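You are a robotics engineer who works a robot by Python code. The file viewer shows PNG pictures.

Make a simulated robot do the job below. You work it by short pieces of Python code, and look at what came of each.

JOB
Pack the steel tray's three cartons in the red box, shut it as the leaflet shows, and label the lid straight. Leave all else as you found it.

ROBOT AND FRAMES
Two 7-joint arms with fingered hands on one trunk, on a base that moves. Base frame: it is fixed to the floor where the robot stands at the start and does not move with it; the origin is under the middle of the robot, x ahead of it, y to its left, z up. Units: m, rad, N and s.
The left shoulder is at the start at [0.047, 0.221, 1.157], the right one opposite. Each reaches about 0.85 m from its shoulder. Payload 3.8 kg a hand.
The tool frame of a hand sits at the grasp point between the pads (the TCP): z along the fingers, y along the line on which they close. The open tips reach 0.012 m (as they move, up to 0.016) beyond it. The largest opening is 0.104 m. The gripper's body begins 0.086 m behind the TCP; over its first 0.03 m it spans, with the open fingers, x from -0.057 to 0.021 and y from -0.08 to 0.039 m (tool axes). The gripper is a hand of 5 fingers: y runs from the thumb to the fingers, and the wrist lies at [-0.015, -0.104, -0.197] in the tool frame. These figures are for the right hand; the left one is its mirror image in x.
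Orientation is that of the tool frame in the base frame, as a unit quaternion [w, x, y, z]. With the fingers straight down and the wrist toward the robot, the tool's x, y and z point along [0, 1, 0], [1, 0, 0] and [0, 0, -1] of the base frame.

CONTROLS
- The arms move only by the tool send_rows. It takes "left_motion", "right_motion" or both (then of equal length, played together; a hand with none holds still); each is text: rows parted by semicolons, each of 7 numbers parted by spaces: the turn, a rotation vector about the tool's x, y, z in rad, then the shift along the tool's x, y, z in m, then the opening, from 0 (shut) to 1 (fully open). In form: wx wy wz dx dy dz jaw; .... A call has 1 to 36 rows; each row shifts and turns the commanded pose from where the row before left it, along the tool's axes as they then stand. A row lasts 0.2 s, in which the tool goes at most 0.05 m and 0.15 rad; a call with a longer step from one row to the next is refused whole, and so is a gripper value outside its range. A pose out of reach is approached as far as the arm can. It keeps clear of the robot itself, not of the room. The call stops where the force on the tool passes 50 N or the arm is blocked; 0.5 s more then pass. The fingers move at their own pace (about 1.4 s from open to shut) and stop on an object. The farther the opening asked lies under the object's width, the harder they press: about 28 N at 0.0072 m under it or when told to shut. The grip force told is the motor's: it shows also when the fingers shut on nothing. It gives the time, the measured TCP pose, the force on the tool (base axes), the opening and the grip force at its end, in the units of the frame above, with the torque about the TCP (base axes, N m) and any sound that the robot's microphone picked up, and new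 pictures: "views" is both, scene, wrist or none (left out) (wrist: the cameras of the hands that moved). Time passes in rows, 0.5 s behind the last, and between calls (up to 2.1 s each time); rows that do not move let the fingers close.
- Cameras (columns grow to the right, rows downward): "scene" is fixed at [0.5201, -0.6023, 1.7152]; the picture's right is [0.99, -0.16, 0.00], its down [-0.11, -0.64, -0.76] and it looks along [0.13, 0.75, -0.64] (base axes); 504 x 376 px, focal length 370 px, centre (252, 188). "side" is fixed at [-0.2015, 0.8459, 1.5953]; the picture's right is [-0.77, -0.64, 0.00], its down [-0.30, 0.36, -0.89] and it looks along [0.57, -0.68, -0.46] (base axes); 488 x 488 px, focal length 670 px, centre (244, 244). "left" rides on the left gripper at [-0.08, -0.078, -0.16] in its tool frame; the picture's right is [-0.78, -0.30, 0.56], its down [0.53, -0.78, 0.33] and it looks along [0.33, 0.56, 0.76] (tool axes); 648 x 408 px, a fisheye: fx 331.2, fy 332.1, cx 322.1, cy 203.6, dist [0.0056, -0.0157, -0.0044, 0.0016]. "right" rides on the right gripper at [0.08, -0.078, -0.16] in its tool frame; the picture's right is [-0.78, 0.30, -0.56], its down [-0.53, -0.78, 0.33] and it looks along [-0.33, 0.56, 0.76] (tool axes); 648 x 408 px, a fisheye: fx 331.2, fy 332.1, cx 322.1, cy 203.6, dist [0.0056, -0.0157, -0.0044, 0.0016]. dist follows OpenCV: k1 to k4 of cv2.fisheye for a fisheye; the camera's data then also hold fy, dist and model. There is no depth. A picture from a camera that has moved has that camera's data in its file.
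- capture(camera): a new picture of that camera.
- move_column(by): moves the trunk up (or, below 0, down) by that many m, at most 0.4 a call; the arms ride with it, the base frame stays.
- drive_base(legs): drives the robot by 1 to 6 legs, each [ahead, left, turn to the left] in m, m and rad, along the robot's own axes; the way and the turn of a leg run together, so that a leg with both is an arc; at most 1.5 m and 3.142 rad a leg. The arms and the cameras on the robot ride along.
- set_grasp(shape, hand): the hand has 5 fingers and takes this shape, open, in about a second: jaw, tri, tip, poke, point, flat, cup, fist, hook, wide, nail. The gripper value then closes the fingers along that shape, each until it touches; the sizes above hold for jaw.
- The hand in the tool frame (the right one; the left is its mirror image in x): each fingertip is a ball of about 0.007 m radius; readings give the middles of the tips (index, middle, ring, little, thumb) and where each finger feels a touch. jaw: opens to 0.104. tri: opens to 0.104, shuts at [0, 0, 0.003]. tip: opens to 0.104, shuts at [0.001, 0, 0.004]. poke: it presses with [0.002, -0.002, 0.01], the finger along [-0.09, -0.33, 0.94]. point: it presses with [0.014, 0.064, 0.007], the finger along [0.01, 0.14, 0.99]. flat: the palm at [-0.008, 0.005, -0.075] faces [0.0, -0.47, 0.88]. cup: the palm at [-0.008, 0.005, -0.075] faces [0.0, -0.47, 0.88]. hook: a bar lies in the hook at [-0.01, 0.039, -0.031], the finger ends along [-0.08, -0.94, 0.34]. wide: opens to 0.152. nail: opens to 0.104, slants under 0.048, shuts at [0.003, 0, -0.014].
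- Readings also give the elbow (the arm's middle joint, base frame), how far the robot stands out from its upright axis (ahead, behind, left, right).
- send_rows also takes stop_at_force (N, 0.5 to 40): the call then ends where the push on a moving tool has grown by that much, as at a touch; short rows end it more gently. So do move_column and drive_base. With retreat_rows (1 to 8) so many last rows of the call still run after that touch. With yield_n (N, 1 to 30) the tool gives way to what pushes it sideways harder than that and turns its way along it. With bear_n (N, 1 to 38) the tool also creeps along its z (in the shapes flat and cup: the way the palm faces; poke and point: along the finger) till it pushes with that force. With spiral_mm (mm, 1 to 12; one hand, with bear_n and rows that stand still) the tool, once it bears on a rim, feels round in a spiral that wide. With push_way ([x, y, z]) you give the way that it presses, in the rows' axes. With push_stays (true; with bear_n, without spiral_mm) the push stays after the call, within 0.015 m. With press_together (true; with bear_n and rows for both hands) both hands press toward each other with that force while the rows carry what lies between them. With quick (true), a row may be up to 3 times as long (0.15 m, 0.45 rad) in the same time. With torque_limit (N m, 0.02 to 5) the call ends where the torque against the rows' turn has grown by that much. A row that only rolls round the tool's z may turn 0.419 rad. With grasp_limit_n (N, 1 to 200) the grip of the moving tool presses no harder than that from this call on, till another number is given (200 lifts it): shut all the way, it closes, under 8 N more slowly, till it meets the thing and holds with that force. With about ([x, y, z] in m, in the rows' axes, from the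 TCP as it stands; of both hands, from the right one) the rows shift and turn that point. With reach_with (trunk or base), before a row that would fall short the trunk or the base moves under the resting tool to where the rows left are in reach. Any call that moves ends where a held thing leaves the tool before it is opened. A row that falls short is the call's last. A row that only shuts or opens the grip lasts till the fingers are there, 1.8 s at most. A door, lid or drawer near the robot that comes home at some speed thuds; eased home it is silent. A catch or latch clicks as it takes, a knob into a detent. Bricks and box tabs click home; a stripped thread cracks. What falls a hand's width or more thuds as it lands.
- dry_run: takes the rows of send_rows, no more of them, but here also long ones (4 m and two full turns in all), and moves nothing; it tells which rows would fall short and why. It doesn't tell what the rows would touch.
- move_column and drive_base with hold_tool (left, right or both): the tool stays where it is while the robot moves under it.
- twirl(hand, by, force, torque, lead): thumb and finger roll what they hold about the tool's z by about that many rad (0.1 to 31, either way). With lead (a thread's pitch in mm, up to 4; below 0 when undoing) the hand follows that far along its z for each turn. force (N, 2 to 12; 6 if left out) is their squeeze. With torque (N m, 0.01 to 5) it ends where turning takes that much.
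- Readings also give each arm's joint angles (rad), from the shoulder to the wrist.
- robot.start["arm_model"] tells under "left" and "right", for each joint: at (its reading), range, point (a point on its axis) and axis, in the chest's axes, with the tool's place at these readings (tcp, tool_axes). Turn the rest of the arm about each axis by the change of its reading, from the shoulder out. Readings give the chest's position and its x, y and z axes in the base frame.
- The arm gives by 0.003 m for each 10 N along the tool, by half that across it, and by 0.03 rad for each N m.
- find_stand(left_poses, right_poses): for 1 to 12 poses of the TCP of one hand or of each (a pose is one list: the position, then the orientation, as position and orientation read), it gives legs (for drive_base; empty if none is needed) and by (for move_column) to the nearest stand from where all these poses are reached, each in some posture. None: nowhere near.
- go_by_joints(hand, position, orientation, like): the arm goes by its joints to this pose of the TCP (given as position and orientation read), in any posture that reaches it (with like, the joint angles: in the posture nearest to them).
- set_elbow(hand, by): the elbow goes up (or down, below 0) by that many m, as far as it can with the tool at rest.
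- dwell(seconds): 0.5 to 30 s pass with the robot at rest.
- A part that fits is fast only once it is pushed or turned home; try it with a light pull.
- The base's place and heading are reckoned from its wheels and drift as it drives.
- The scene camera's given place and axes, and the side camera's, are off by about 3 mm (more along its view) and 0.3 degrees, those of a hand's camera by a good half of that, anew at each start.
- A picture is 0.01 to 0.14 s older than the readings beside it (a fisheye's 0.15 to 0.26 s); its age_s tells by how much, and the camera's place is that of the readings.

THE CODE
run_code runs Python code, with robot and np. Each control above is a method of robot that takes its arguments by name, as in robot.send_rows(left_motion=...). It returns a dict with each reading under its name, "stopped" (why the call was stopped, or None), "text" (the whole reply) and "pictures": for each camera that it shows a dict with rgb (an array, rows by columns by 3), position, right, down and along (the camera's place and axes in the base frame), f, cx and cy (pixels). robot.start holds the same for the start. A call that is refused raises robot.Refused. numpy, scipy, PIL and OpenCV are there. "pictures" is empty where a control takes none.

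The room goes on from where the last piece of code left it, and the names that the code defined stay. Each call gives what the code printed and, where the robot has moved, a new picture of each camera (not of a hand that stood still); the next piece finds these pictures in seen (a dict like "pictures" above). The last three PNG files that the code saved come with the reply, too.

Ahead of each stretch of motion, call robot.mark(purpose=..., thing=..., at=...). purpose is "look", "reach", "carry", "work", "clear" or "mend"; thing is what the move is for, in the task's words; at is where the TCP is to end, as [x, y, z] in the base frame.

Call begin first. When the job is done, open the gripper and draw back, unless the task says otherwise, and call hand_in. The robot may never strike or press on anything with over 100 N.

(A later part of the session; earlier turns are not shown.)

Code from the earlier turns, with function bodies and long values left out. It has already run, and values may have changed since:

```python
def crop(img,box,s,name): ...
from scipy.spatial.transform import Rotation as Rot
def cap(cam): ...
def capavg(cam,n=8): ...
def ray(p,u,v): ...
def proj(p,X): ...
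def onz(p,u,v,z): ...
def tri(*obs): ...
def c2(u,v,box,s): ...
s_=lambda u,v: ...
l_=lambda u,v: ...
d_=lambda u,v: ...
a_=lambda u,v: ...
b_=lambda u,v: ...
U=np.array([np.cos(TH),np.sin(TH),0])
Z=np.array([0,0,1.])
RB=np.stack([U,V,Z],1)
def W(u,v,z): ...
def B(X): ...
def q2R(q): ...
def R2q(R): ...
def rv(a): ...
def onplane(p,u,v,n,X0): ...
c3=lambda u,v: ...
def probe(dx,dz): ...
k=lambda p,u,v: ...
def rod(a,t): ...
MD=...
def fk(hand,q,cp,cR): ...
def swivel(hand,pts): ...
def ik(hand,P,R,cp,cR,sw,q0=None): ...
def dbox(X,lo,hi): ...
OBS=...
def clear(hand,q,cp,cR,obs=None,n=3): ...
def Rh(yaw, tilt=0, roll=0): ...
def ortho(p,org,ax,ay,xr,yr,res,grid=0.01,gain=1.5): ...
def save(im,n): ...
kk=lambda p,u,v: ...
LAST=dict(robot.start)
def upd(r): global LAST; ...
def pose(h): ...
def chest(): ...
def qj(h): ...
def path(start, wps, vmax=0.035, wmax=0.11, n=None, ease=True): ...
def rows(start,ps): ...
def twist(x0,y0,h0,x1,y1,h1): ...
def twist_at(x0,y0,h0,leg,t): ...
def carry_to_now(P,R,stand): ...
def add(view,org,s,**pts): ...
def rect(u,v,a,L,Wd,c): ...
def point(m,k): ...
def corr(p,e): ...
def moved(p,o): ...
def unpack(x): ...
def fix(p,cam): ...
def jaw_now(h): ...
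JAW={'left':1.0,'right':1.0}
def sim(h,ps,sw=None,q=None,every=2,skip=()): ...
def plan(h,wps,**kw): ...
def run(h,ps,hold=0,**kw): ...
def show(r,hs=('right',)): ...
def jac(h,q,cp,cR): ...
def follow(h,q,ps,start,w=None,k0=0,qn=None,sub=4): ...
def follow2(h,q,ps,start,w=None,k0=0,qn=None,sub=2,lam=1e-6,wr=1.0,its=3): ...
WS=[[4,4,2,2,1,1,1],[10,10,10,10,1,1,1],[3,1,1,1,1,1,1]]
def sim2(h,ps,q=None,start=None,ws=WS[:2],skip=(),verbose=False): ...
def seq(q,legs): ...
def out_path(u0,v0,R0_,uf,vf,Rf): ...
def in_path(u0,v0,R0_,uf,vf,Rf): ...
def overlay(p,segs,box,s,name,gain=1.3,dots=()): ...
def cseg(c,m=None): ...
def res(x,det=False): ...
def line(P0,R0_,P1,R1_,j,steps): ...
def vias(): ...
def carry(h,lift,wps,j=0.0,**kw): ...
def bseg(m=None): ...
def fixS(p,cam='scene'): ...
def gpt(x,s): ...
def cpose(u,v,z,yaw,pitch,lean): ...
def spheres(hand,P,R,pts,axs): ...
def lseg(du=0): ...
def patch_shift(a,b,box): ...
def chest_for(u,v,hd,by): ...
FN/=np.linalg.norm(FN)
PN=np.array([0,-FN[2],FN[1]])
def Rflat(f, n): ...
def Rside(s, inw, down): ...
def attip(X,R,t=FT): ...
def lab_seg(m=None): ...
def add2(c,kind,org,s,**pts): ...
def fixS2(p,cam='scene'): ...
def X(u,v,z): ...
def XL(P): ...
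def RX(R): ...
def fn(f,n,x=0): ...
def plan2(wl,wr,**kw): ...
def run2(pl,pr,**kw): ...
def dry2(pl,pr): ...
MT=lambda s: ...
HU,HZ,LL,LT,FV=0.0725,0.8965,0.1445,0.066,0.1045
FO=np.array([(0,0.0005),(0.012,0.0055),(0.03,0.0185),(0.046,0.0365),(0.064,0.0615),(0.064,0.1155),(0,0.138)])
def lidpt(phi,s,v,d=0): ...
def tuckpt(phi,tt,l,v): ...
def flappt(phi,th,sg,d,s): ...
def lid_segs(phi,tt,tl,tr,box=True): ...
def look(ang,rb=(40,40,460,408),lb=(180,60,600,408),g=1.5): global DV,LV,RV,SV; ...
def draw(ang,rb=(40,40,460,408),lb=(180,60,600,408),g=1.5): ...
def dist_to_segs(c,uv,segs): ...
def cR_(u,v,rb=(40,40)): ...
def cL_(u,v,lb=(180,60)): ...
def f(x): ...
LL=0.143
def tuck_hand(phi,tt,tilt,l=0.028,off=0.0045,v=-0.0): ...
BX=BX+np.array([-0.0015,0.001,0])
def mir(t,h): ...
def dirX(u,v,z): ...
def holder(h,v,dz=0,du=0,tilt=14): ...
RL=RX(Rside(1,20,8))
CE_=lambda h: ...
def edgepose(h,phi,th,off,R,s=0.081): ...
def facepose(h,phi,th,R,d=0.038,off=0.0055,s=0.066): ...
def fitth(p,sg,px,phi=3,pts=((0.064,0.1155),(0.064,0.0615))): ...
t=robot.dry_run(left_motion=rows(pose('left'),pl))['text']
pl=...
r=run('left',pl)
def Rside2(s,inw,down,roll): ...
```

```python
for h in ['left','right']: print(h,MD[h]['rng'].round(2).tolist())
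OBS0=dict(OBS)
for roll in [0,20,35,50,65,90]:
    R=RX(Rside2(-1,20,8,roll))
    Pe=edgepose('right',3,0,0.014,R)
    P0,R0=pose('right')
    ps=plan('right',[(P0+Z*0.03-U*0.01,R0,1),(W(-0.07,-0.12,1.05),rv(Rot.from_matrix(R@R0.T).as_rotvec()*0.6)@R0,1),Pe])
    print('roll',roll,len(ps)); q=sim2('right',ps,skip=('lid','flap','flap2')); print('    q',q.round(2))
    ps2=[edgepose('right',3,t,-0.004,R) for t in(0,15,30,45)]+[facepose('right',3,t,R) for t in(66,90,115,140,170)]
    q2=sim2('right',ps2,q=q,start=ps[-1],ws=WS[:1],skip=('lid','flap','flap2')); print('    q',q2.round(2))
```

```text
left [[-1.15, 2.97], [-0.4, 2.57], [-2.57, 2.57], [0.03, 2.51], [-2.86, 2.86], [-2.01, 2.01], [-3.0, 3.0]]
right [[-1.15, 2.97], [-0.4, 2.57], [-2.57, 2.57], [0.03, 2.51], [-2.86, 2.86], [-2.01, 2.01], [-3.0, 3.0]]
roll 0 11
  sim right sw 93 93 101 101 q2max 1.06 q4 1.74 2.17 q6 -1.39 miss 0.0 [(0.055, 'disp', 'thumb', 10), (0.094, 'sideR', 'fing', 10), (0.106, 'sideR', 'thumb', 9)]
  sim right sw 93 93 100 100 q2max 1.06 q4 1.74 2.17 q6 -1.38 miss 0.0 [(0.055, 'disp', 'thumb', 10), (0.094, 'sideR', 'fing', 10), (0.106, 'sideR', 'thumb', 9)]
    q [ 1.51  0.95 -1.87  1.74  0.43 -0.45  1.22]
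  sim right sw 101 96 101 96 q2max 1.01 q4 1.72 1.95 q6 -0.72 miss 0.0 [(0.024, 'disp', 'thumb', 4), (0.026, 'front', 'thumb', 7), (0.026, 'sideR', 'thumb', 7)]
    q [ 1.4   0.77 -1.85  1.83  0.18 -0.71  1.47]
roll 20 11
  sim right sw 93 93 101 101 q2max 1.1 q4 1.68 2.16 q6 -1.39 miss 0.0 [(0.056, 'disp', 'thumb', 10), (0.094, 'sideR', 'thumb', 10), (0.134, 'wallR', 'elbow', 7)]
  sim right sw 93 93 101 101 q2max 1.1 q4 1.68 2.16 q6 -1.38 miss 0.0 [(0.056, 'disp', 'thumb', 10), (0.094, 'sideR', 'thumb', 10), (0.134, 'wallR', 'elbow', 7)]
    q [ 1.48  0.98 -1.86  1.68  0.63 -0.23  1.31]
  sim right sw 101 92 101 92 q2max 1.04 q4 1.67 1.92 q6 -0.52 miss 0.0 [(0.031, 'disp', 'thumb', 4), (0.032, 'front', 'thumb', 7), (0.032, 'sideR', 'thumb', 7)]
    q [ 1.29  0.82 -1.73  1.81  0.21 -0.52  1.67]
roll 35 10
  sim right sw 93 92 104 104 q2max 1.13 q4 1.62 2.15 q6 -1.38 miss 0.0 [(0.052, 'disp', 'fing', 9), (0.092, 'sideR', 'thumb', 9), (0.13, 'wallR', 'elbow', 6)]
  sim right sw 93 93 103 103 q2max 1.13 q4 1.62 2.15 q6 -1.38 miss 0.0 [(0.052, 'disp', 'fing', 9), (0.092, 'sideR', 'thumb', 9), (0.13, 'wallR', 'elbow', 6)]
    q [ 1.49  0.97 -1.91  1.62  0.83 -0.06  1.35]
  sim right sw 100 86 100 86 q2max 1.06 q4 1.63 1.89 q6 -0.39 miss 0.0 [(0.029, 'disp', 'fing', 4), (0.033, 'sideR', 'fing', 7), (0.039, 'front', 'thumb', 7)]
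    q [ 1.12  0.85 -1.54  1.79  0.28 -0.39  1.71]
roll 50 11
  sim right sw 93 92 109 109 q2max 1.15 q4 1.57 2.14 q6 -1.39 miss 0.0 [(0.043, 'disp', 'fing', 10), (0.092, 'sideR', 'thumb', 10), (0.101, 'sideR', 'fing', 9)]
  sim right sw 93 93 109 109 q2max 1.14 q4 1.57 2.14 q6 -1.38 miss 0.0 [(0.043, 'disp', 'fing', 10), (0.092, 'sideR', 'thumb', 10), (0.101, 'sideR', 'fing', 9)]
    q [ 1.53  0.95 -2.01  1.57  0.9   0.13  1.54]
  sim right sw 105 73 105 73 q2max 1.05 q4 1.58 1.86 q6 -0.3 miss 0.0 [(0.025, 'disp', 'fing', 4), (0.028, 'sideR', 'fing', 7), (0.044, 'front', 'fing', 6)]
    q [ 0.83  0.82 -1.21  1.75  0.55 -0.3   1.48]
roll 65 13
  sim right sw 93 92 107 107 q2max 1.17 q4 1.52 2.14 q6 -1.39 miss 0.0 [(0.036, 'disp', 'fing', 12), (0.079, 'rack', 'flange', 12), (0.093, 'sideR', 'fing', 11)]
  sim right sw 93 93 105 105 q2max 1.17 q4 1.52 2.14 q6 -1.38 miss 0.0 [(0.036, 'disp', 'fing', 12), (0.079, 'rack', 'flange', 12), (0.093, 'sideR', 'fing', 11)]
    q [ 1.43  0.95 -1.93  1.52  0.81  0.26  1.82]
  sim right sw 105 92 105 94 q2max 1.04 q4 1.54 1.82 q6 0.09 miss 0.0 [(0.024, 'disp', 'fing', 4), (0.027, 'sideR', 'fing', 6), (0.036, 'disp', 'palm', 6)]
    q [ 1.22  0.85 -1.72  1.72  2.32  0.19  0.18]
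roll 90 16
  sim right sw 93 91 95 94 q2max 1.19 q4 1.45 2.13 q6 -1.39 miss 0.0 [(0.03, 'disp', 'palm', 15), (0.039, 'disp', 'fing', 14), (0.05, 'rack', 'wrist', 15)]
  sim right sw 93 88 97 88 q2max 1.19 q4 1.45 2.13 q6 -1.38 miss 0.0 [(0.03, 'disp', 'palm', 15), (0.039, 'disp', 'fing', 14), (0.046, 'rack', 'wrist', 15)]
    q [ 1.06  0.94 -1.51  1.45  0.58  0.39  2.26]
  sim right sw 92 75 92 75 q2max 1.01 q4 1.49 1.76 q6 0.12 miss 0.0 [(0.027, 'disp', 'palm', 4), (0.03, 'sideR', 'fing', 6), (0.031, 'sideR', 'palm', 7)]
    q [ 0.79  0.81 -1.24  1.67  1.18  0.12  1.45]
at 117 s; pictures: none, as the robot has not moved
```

```python
FT_=np.array([[0.012,0.096,-0.025],[-0.011,0.1056,-0.0196],[-0.0333,0.0973,-0.0239],[-0.0545,0.075,-0.036],[0.040,0.057,-0.0473]])
def flat_sph():
    S=[];N=[]
    def add(n,a,b,r0,r1,k):
        for t in np.linspace(0,1,k): S.append(np.r_[np.array(a)+(np.array(b)-np.array(a))*t,r0+(r1-r0)*t]); N.append(n)
    for n,t,xb in zip(['index','middle','ring','little'],FT_,[0.009,-0.01,-0.029,-0.046]): add(n,fn(-0.005,-0.072,xb),t,0.0095,0.0075,10)
    add('thumb',fn(-0.07,-0.072,0.022),FT_[4],0.019,0.008,9)
    for x in(0.005,-0.018,-0.04): add('palm',fn(-0.09,-0.085,x),fn(-0.015,-0.078,x),0.022,0.016,5)
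    add('flange',[-0.015,-0.075,-0.155],[-0.015,-0.06,-0.135],0.042,0.042,2); add('cam',[0.04,-0.08,-0.16],[0.08,-0.082,-0.166],0.012,0.024,4)
    add('wrist',[-0.015,-0.104,-0.197],[-0.015,-0.09,-0.175],0.045,0.04,2)
    return np.array(S),N
FS=flat_sph()
def hs(h,P,R,M=None):
    S,N=M or FS; return P+(S[:,:3]*([-1,1,1] if h=='left' else [1,1,1]))@R.T,S[:,3],N
def cloud(phi,tt,tl,tr):
    C={}
    C['lid']=[lidpt(phi,s,v) for s in np.linspace(0,LL,25) for v in np.linspace(-FV,FV,36)]
    C['tuck']=[tuckpt(phi,tt,l,v) for l in np.linspace(0,LT,14) for v in np.linspace(-0.1,0.1,41)]
    for k,sg,th in(('flapL',1,tl),('flapR',-1,tr)):
        C[k]=[flappt(phi,th,sg,d,s) for d in np.linspace(0,0.064,14) for s in np.linspace(np.interp(d,FO[:5,0],FO[:5,1]),0.138-d*0.35,20)]
    C['rim']=[X(u,sg*v,0.8965) for u in np.linspace(-0.074,0.074,30) for v in(0.106,0.116) for sg in(1,-1)]+[X(-0.0735,v,z) for v in np.linspace(-0.116,0.116,47) for z in np.linspace(0.83,0.8965,12)]
    C['disp']=[W(u,v,0.897) for u in np.linspace(-0.092,0.05,25) for v in np.linspace(-0.275,-0.16,20)]
    return {k:np.array(v) for k,v in C.items()}
from scipy.spatial import cKDTree
def hclear(h,ps,C,n=4,M=None):
    T={k:cKDTree(v) for k,v in C.items()}; w={}
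    for i,p in enumerate(ps):
        c,r,N=hs(h,p[0],p[1],M)
        for k,t in T.items():
            d=t.query(c)[0]-r-0.0015; j=d.argmin()
            if k not in w or d[j]<w[k][0]: w[k]=(round(float(d[j]),4),k,N[j],i)
    return sorted(w.values())[:n]
def hh(pl,pr,Ml=None,Mr=None):
    best=(9,)
    for i,(a,b) in enumerate(zip(pl,pr)):
        c1,r1,N1=hs('left',a[0],a[1],Ml); c2_,r2,N2=hs('right',b[0],b[1],Mr)
        d=np.linalg.norm(c1[:,None]-c2_[None],axis=2)-r1[:,None]-r2[None]; j,k=np.unravel_index(d.argmin(),d.shape)
        if d[j,k]<best[0]: best=(round(float(d[j,k]),3),N1[j],N2[k],i)
    return best
def tipat(h,u,v,z,R): return attip(X(u,v,z),R,mir(FT_[1],h))+(1,)
def slerp(R0,R1,t): return rv(Rot.from_matrix(R1@R0.T).as_rotvec()*t)@R0
RR=RX(Rside2(-1,18,10,22))
def idxedge(phi,th,off,R,s=0.09,f=0.058):
    # side of the right index finger on the flap's edge
    c=fn(f,-0.0675,0.0113); nrm=np.cross(Z,R@FN); nrm/=np.linalg.norm(nrm)
    return attip(flappt(phi,th,-1,0.064,s)-nrm*(0.0078+off),R,c)+(1,)
Pe=idxedge(3,0,0.014,RR)
RHl=RX(Rh(-15,14))
P0,R0=pose('right'); Pl0,Rl0=pose('left')
print(XL(P0+R0@FT_[1]),XL(Pl0+Rl0@mir(FT_[1],'left')),XL(Pe[0]+RR@FT_[1]))
wr=[tipat('right',0.064,0.005,1.094,R0),tipat('right',0.05,-0.10,1.115,slerp(R0,RR,0.35)),tipat('right',0.06,-0.205,1.07,slerp(R0,RR,0.8)),Pe]
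wl=[tipat('left',-0.005,0.145,0.985,slerp(Rl0,RHl,0.15)),tipat('left',-0.01,0.135,1.07,slerp(Rl0,RHl,0.55)),tipat('left',0.04,0.07,1.112,slerp(Rl0,RHl,0.88)),tipat('left',0.098,-0.005,1.085,RHl)]
pl,pr=plan2(wl,wr); print(len(pl))
C=cloud(2,50,88,0)
print('L',hclear('left',pl,C)); print('R',hclear('right',pr[3:],C)); print(hh(pl,pr))
ql=sim2('left',pl,skip=('lid','flap','flap2')); qr=sim2('right',pr,skip=('lid','flap','flap2')); print(ql.round(2),qr.round(2)); dry2(pl,pr)
```

```text
[0.0579 0.0101 1.0448] [0.026  0.1284 0.9579] [ 0.1037 -0.2013  0.9732]
17
L [(0.0129, 'tuck', 'middle', 10), (0.0191, 'flapL', 'middle', 0), (0.0374, 'rim', 'little', 0), (0.0416, 'lid', 'index', 16)]
R [(0.0124, 'flapR', 'index', 13), (0.0256, 'tuck', 'little', 0), (0.0577, 'lid', 'middle', 0), (0.0642, 'disp', 'little', 13)]
(0.092, 'thumb', 'thumb', 0)
  sim left sw 23 23 32 32 q2max 0.49 q4 1.78 2.25 q6 -1.47 miss 0.0 [(0.043, 'front', 'fing', 0), (0.043, 'sideL', 'fing', 0), (0.059, 'cloth', 'palm', 0)]
  sim left sw 23 21 26 21 q2max 0.42 q4 1.78 2.25 q6 -1.52 miss 0.0 [(0.043, 'front', 'fing', 0), (0.043, 'sideL', 'fing', 0), (0.059, 'cloth', 'palm', 0)]
  sim right sw 93 92 101 101 q2max 1.19 q4 1.64 2.09 q6 -1.37 miss 0.0 [(0.042, 'disp', 'thumb', 16), (0.098, 'rack', 'palm', 16), (0.105, 'rack', 'fing', 15)]
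  sim right sw 94 93 101 101 q2max 1.19 q4 1.64 2.09 q6 -1.36 miss 0.0 [(0.042, 'disp', 'thumb', 16), (0.098, 'rack', 'palm', 16), (0.105, 'rack', 'fing', 15)]
[ 0.75  0.25 -0.62  1.78  0.25 -1.38  0.47] [ 1.44  1.   -1.83  1.64  0.77 -0.22  1.19]
every row is in reach
at 117 s; pictures: scene, side
```

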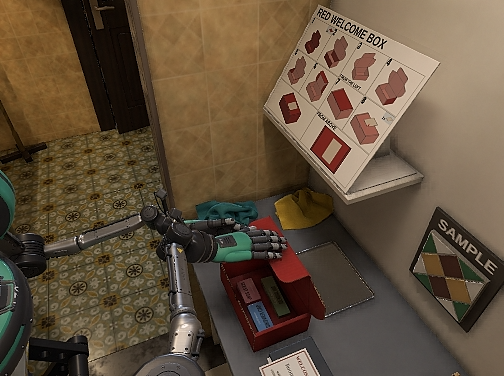

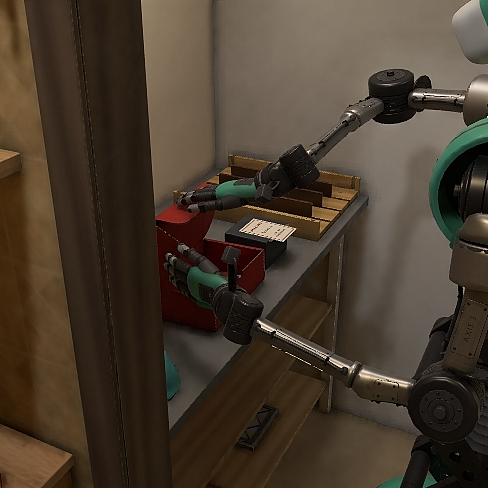

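```python
wl=[tipat('left',-0.007,0.147,0.988,slerp(Rl0,RHl,0.15)),tipat('left',-0.014,0.138,1.075,slerp(Rl0,RHl,0.55)),tipat('left',0.04,0.07,1.117,slerp(Rl0,RHl,0.88)),tipat('left',0.098,-0.005,1.085,RHl)]
pl,pr=plan2(wl,wr); print(len(pl),hclear('left',pl,C),hclear('left',pl[-1:],C))
if dry2(pl,pr):
    robot.mark(purpose='reach',thing='right side flap of the red box',at=[float(x) for x in pr[-1][0]])
    r=run2(pl,pr)
    look((2,50,88,0),rb=(40,0,460,368),lb=(180,40,600,408))
```

```text
17 [(0.0135, 'tuck', 'thumb', 16), (0.0198, 'flapL', 'middle', 0), (0.0386, 'rim', 'little', 0), (0.0416, 'lid', 'index', 16)] [(0.0135, 'tuck', 'thumb', 0), (0.0416, 'lid', 'index', 0), (0.0748, 'flapL', 'little', 0), (0.0883, 'flapR', 'index', 0)]
every row is in reach
t 120.8 stopped None
  | left joints allow a turn about the tool's z of: [2.269, -1.571]
  | right joints allow a turn about the tool's z of: [2.793, 0.0]
left B [0.0003 0.0096 1.0403] F [-0.8  0.3 -0.7] gap 0.0962 grip 0.1 sw 43 elbow [-0.339  0.284  1.067] q [ 0.88  0.37 -0.77  1.78  0.36 -1.35  0.62]
   clear [(0.012, 'lid', 'fing'), (0.047, 'flap2', 'fing'), (0.061, 'flap', 'fing')]
right B [ 0.0049 -0.1956  0.9184] F [ 0.4 -0.1  0.2] gap 0.0961 grip 0.1 sw 99 elbow [-0.378 -0.471  1.193] q [ 1.39  1.   -1.77  1.62  0.99 -0.25  0.97]
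   clear [(0.026, 'flap', 'fing'), (0.031, 'disp', 'fing'), (0.055, 'flap2', 'fing')]
   err [array([ 0.0028, -0.0011, -0.0001]), array([-0.0015, -0.0004, -0.0122])]
at 121 s; pictures: scene, right, left, side, a.png, b.png, c.png
```

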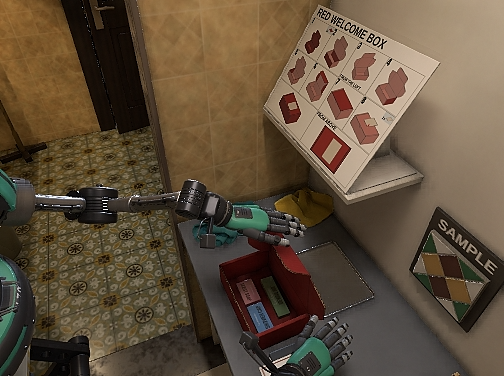

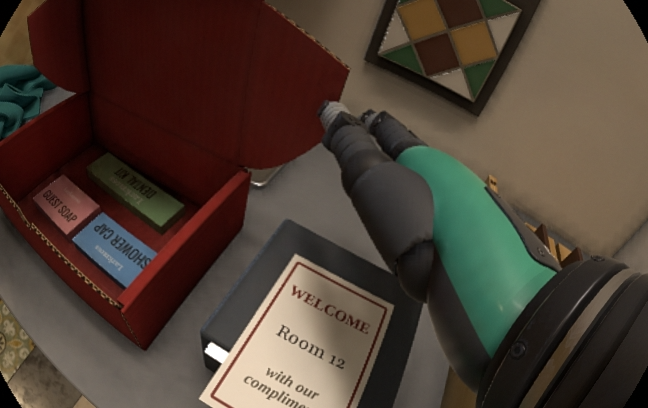

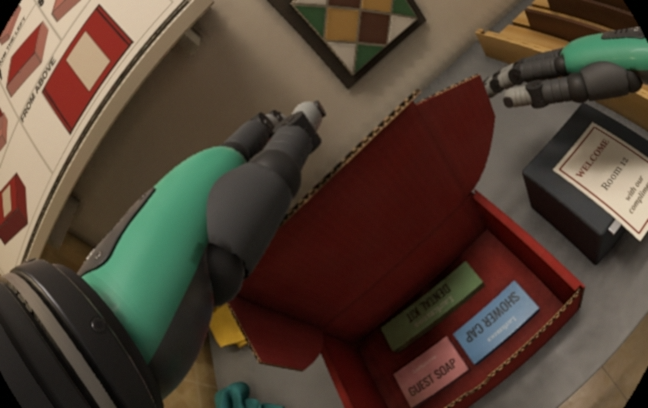

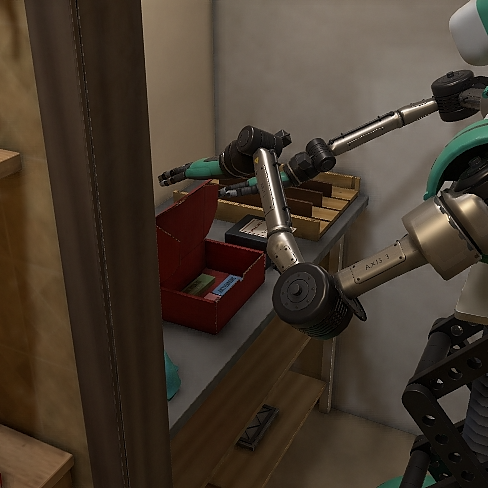

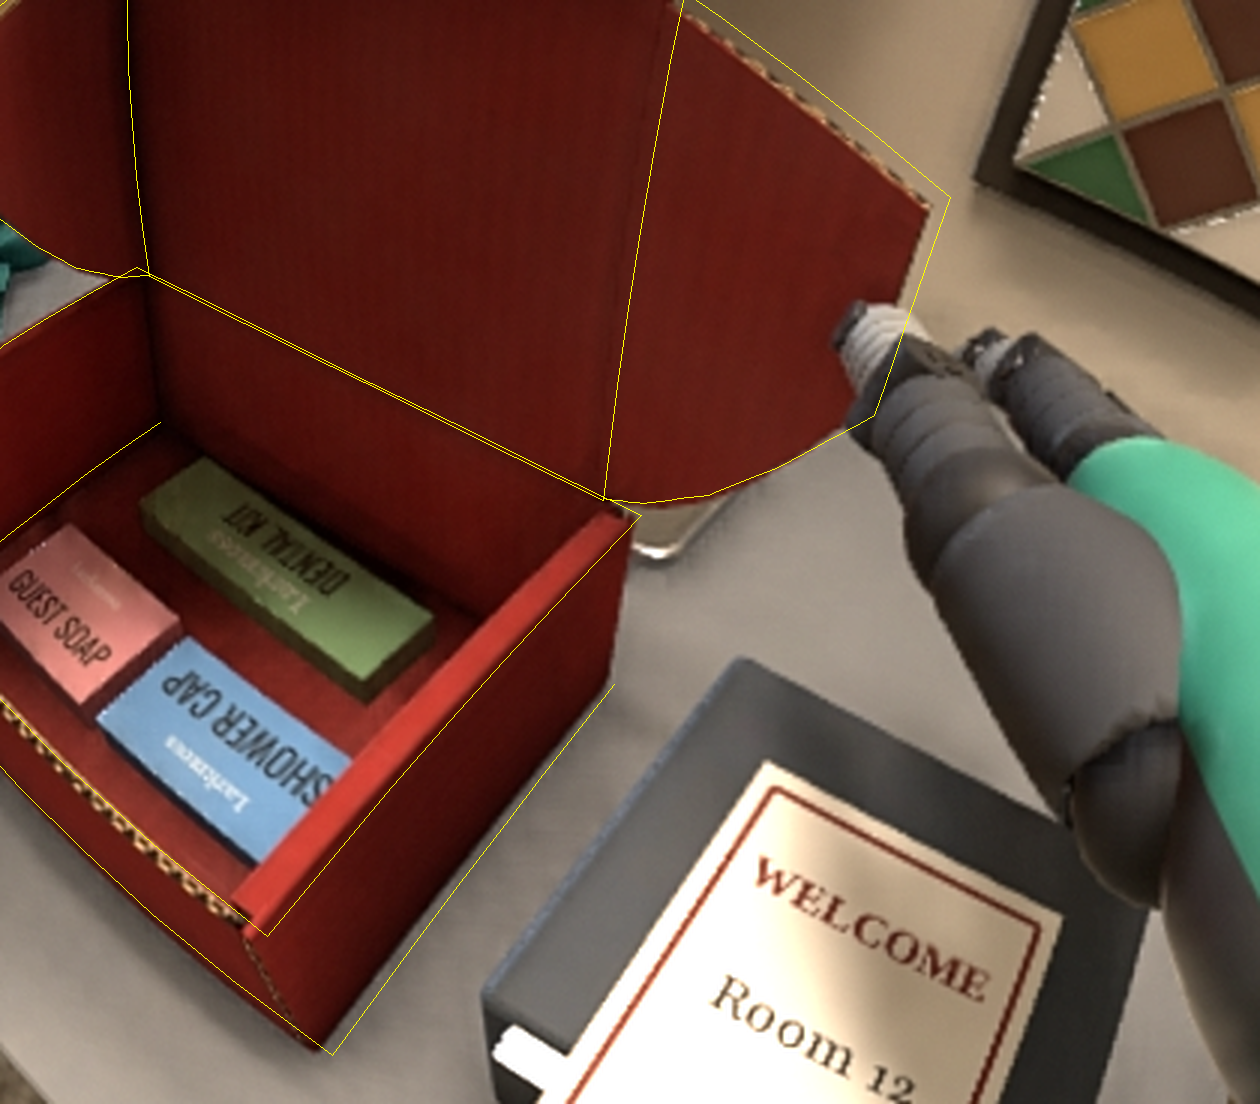

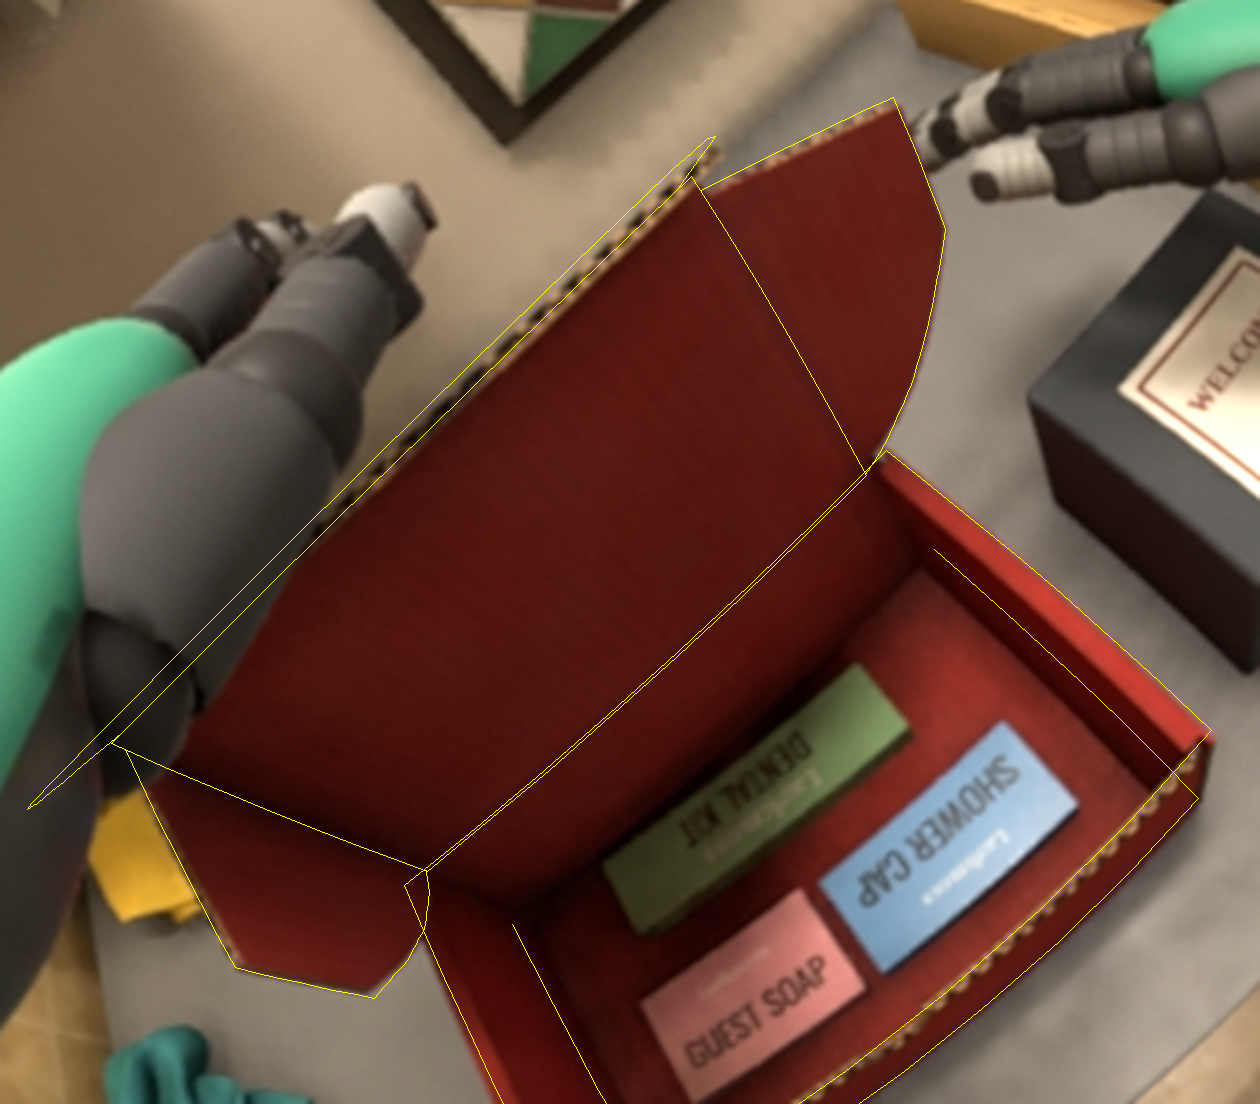

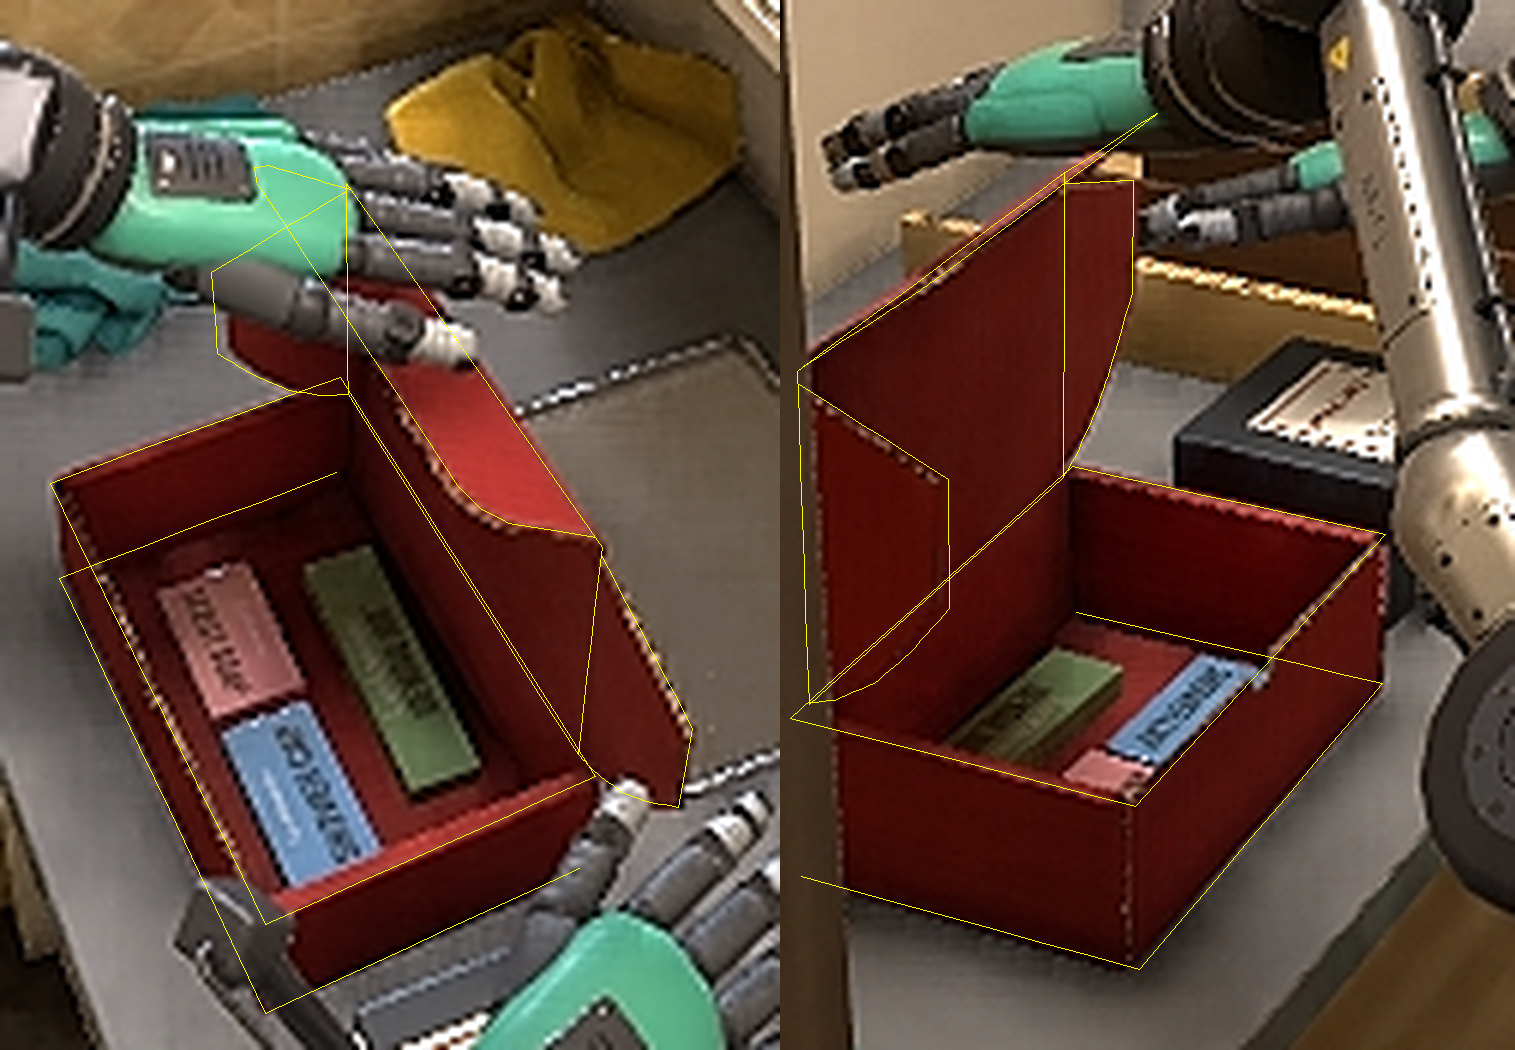

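```python
BX[:]=[-0.0025,0.0022,0.0244]
pl=[tipat('left',u,-0.005,z,RHl) for u,z in[(0.100,1.077),(0.096,1.066),(0.088,1.054),(0.083,1.044),(0.082,1.037),(0.082,1.034)]]
P0,R0=pose('right'); Pe=idxedge(4,0,0.004,RR)
pr=line(P0,R0,Pe[0],Pe[1],1,[1,1.5,1.5,1.5,1,0.5])
print(hclear('right',pr,cloud(4,78,88,0)))
if dry2(pl,pr):
    robot.mark(purpose='reach',thing='lid and right side flap of the red box',at=[float(x) for x in pr[-1][0]])
    r=run2(pl,pr); CMD={'left':pl[-1],'right':pr[-1]}
    look((4,78,88,0),rb=(40,0,460,368),lb=(180,40,600,408))
```

```text
[(0.0029, 'flapR', 'index', 5), (0.0513, 'disp', 'little', 0), (0.0562, 'lid', 'thumb', 5), (0.0651, 'tuck', 'thumb', 5)]
every row is in reach
t 122.6 stopped None
  | left joints allow a turn about the tool's z of: [2.967, -1.571]
  | right joints allow a turn about the tool's z of: [3.142, -0.175]
left B [-0.0181  0.0109  0.9944] F [-1.1 -0.2  5.5] gap 0.0 grip 0.0 sw 44 elbow [-0.364  0.296  1.045] q [ 0.75  0.42 -0.8   1.83  0.27 -1.25  0.66]
   clear [(0.031, 'flap2', 'fing'), (0.031, 'lid', 'fing'), (0.036, 'flap', 'fing')]
    {'left_touch': [[-0.0116, 0.0928, -0.0226], None, None, [0.0537, 0.0714, -0.0298], [-0.0418, 0.0543, -0.0408]]}
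right B [ 0.0024 -0.1849  0.9299] F [ 0.6 -0.6  0.4] gap 0.0961 grip 0.1 sw 95 elbow [-0.382 -0.475  1.181] q [ 1.31  1.02 -1.66  1.68  0.81 -0.3   1.09]
   clear [(0.023, 'flap', 'fing'), (0.043, 'disp', 'thumb'), (0.047, 'flap2', 'fing')]
   err [array([-0.0001, -0.0006,  0.005 ]), array([ 0.0004, -0.0002, -0.0006])]
at 123 s; pictures: scene, right, left, side, a.png, b.png, c.png
```

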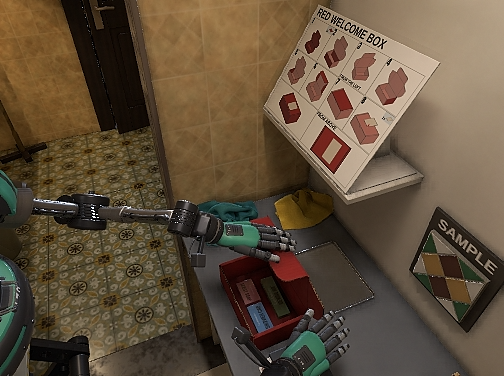

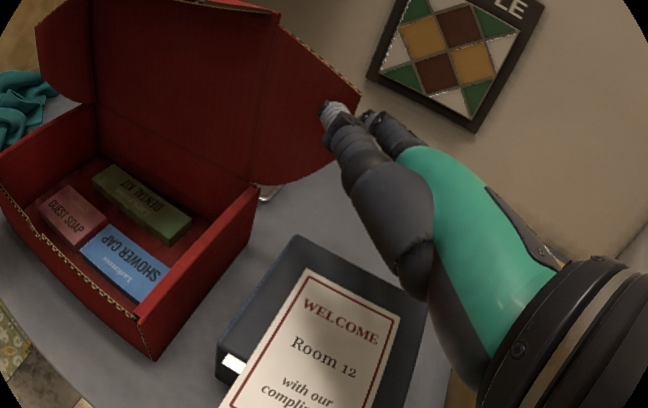

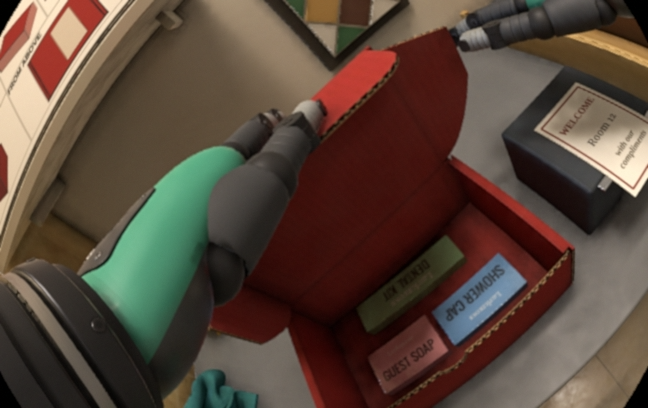

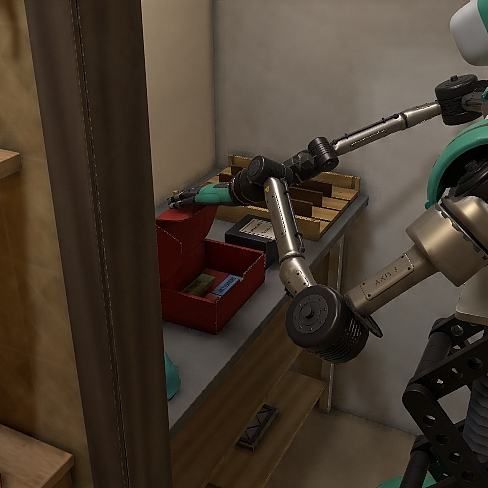

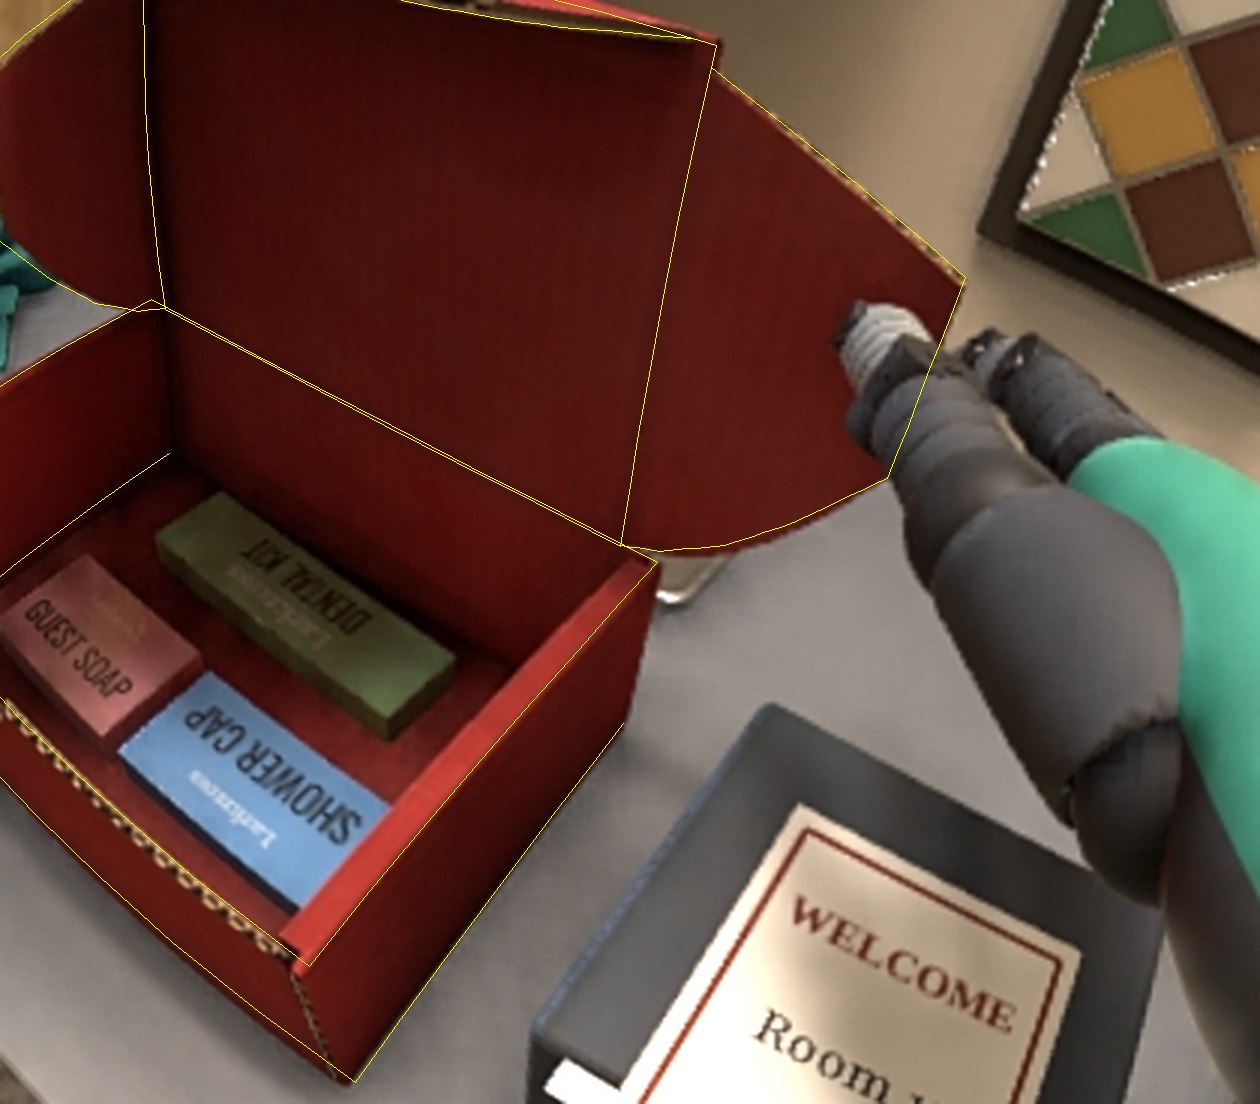

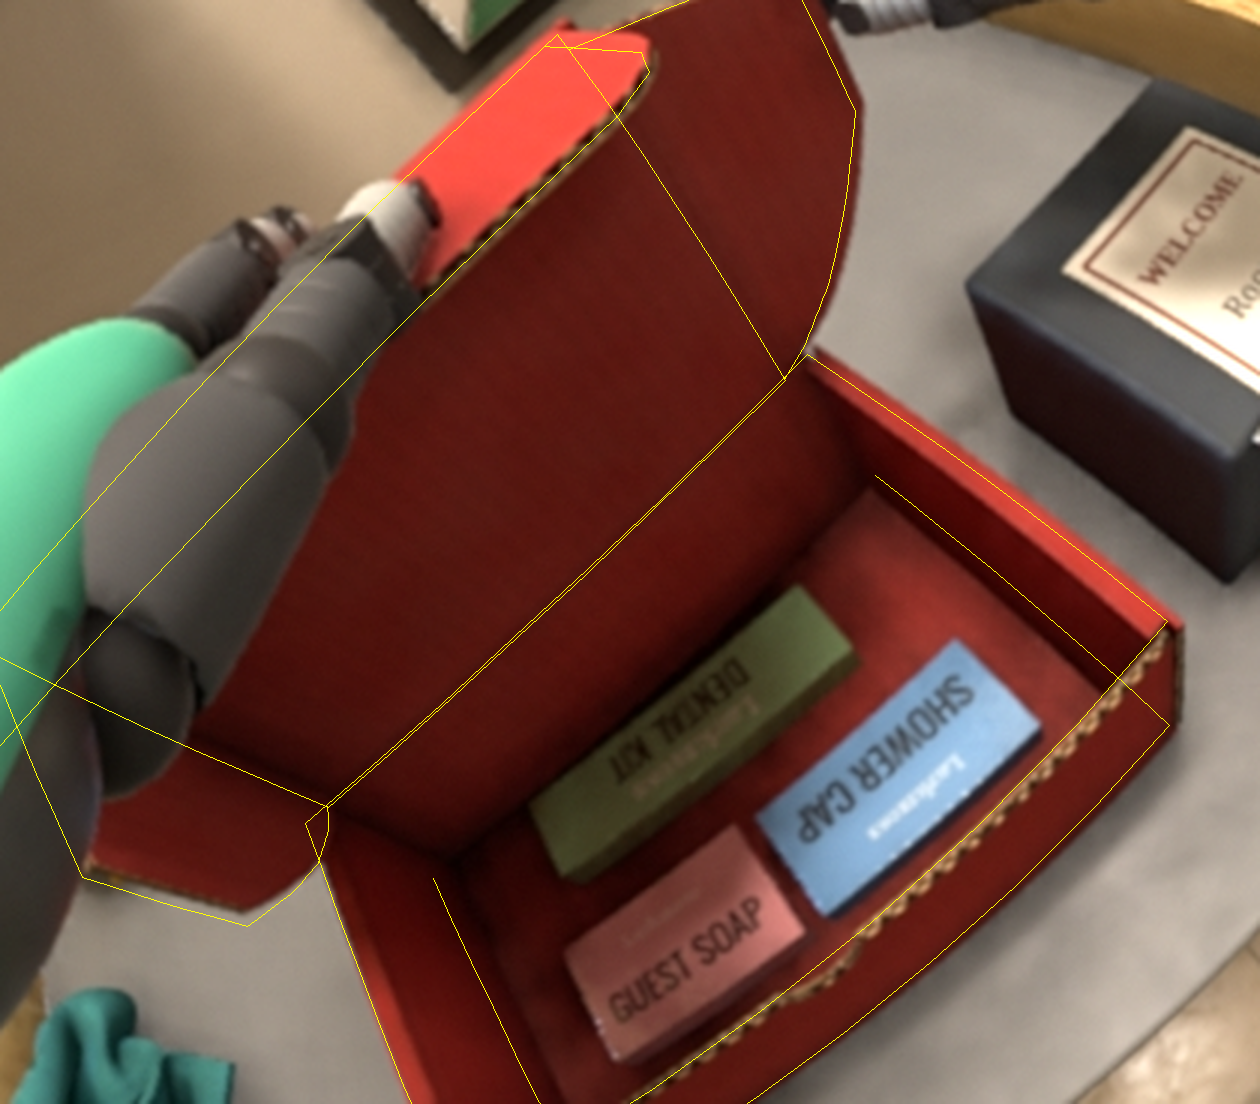

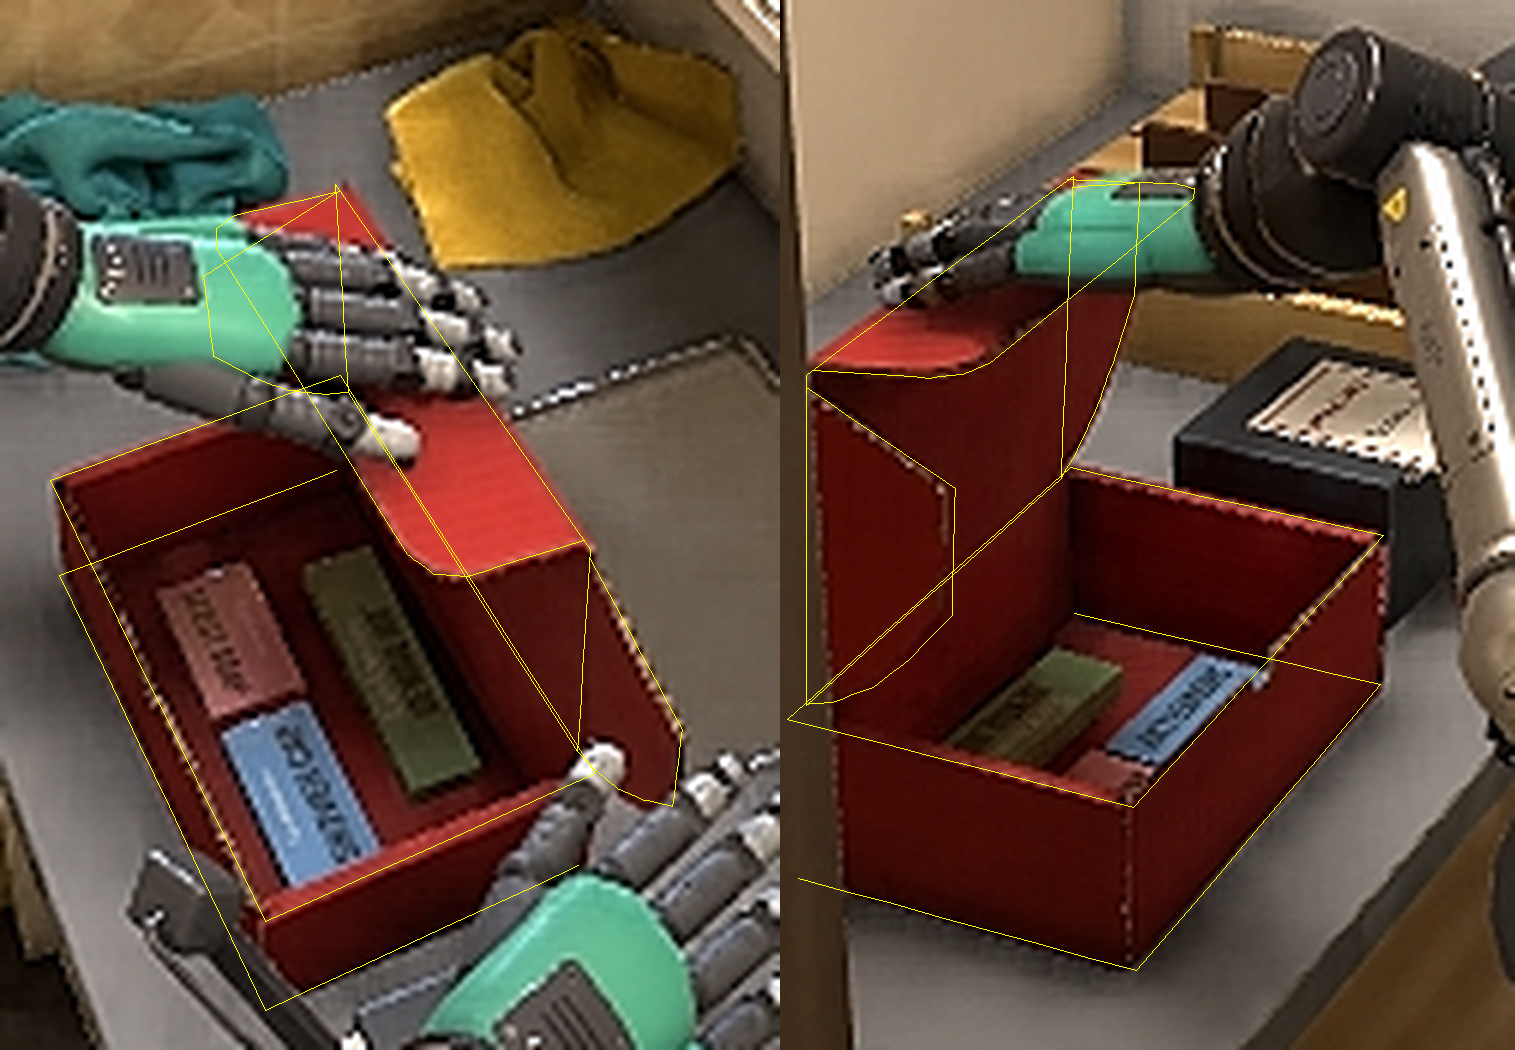

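```python
def run3(pl=None,pr=None,dry=True,**kw):
    a={h+'_motion':rows(CMD[h],p) for h,p in(('left',pl),('right',pr)) if p is not None}
    if dry:
        t=robot.dry_run(**a)['text']
        if not t.startswith('every'): print(t[:900]); return None
    r=robot.send_rows(**a,**kw); show(r,('left','right'))
    for h,p in(('left',pl),('right',pr)):
        if p is not None: CMD[h]=p[-1]; JAW[h]=p[-1][2]
    print('   err',[((pose(h)[0]-CMD[h][0])@RB).round(4) for h in('left','right')]); return r
pl=[tipat('left',0.082,-0.005,z,RHl) for z in[1.030,1.027]+[1.027]*7]
pr=[idxedge(4,th,off,RR) for th,off in[(0,0.003),(0,0.0),(1,-0.0025),(5,-0.004),(12,-0.0045),(21,-0.0045),(31,-0.0045),(40,-0.0045),(45,-0.0045)]]
robot.mark(purpose='work',thing='right side flap of the red box',at=[float(x) for x in pr[-1][0]])
r=run3(pl,pr)
look((4,80,88,40),rb=(40,0,460,368),lb=(180,0,600,368))
```

```text
t 124.9 stopped None
  | left joints allow a turn about the tool's z of: [2.793, -1.571]
  | right joints allow a turn about the tool's z of: [2.618, -6.283]
left B [-0.0185  0.0122  0.9854] F [-1.2  2.1  4.2] gap 0.0962 grip 0.0 sw 44 elbow [-0.367  0.3    1.044] q [ 0.74  0.42 -0.8   1.82  0.27 -1.24  0.67]
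   clear [(0.03, 'flap2', 'fing'), (0.031, 'lid', 'fing'), (0.032, 'flap', 'fing')]
    {'left_touch': [None, None, None, None, [-0.042, 0.0571, -0.0411]]}
right B [-0.0475 -0.1621  0.9281] F [ 0.7 -4.1  0.3] gap 0.0 grip 0.1 sw 90 elbow [-0.409 -0.49   1.168] q [ 1.12  1.08 -1.49  1.89  0.52 -0.42  1.31]
   clear [(0.04, 'disp', 'thumb'), (0.056, 'flap', 'fing'), (0.066, 'flap2', 'fing')]
    {'right_touch': [[0.0164, 0.0831, -0.0348], None, None, None, None]}
   err [array([-0.0005,  0.0008,  0.003 ]), array([-0.001 , -0.0031,  0.0007])]
at 125 s; pictures: scene, right, left, side, a.png, b.png, c.png
```

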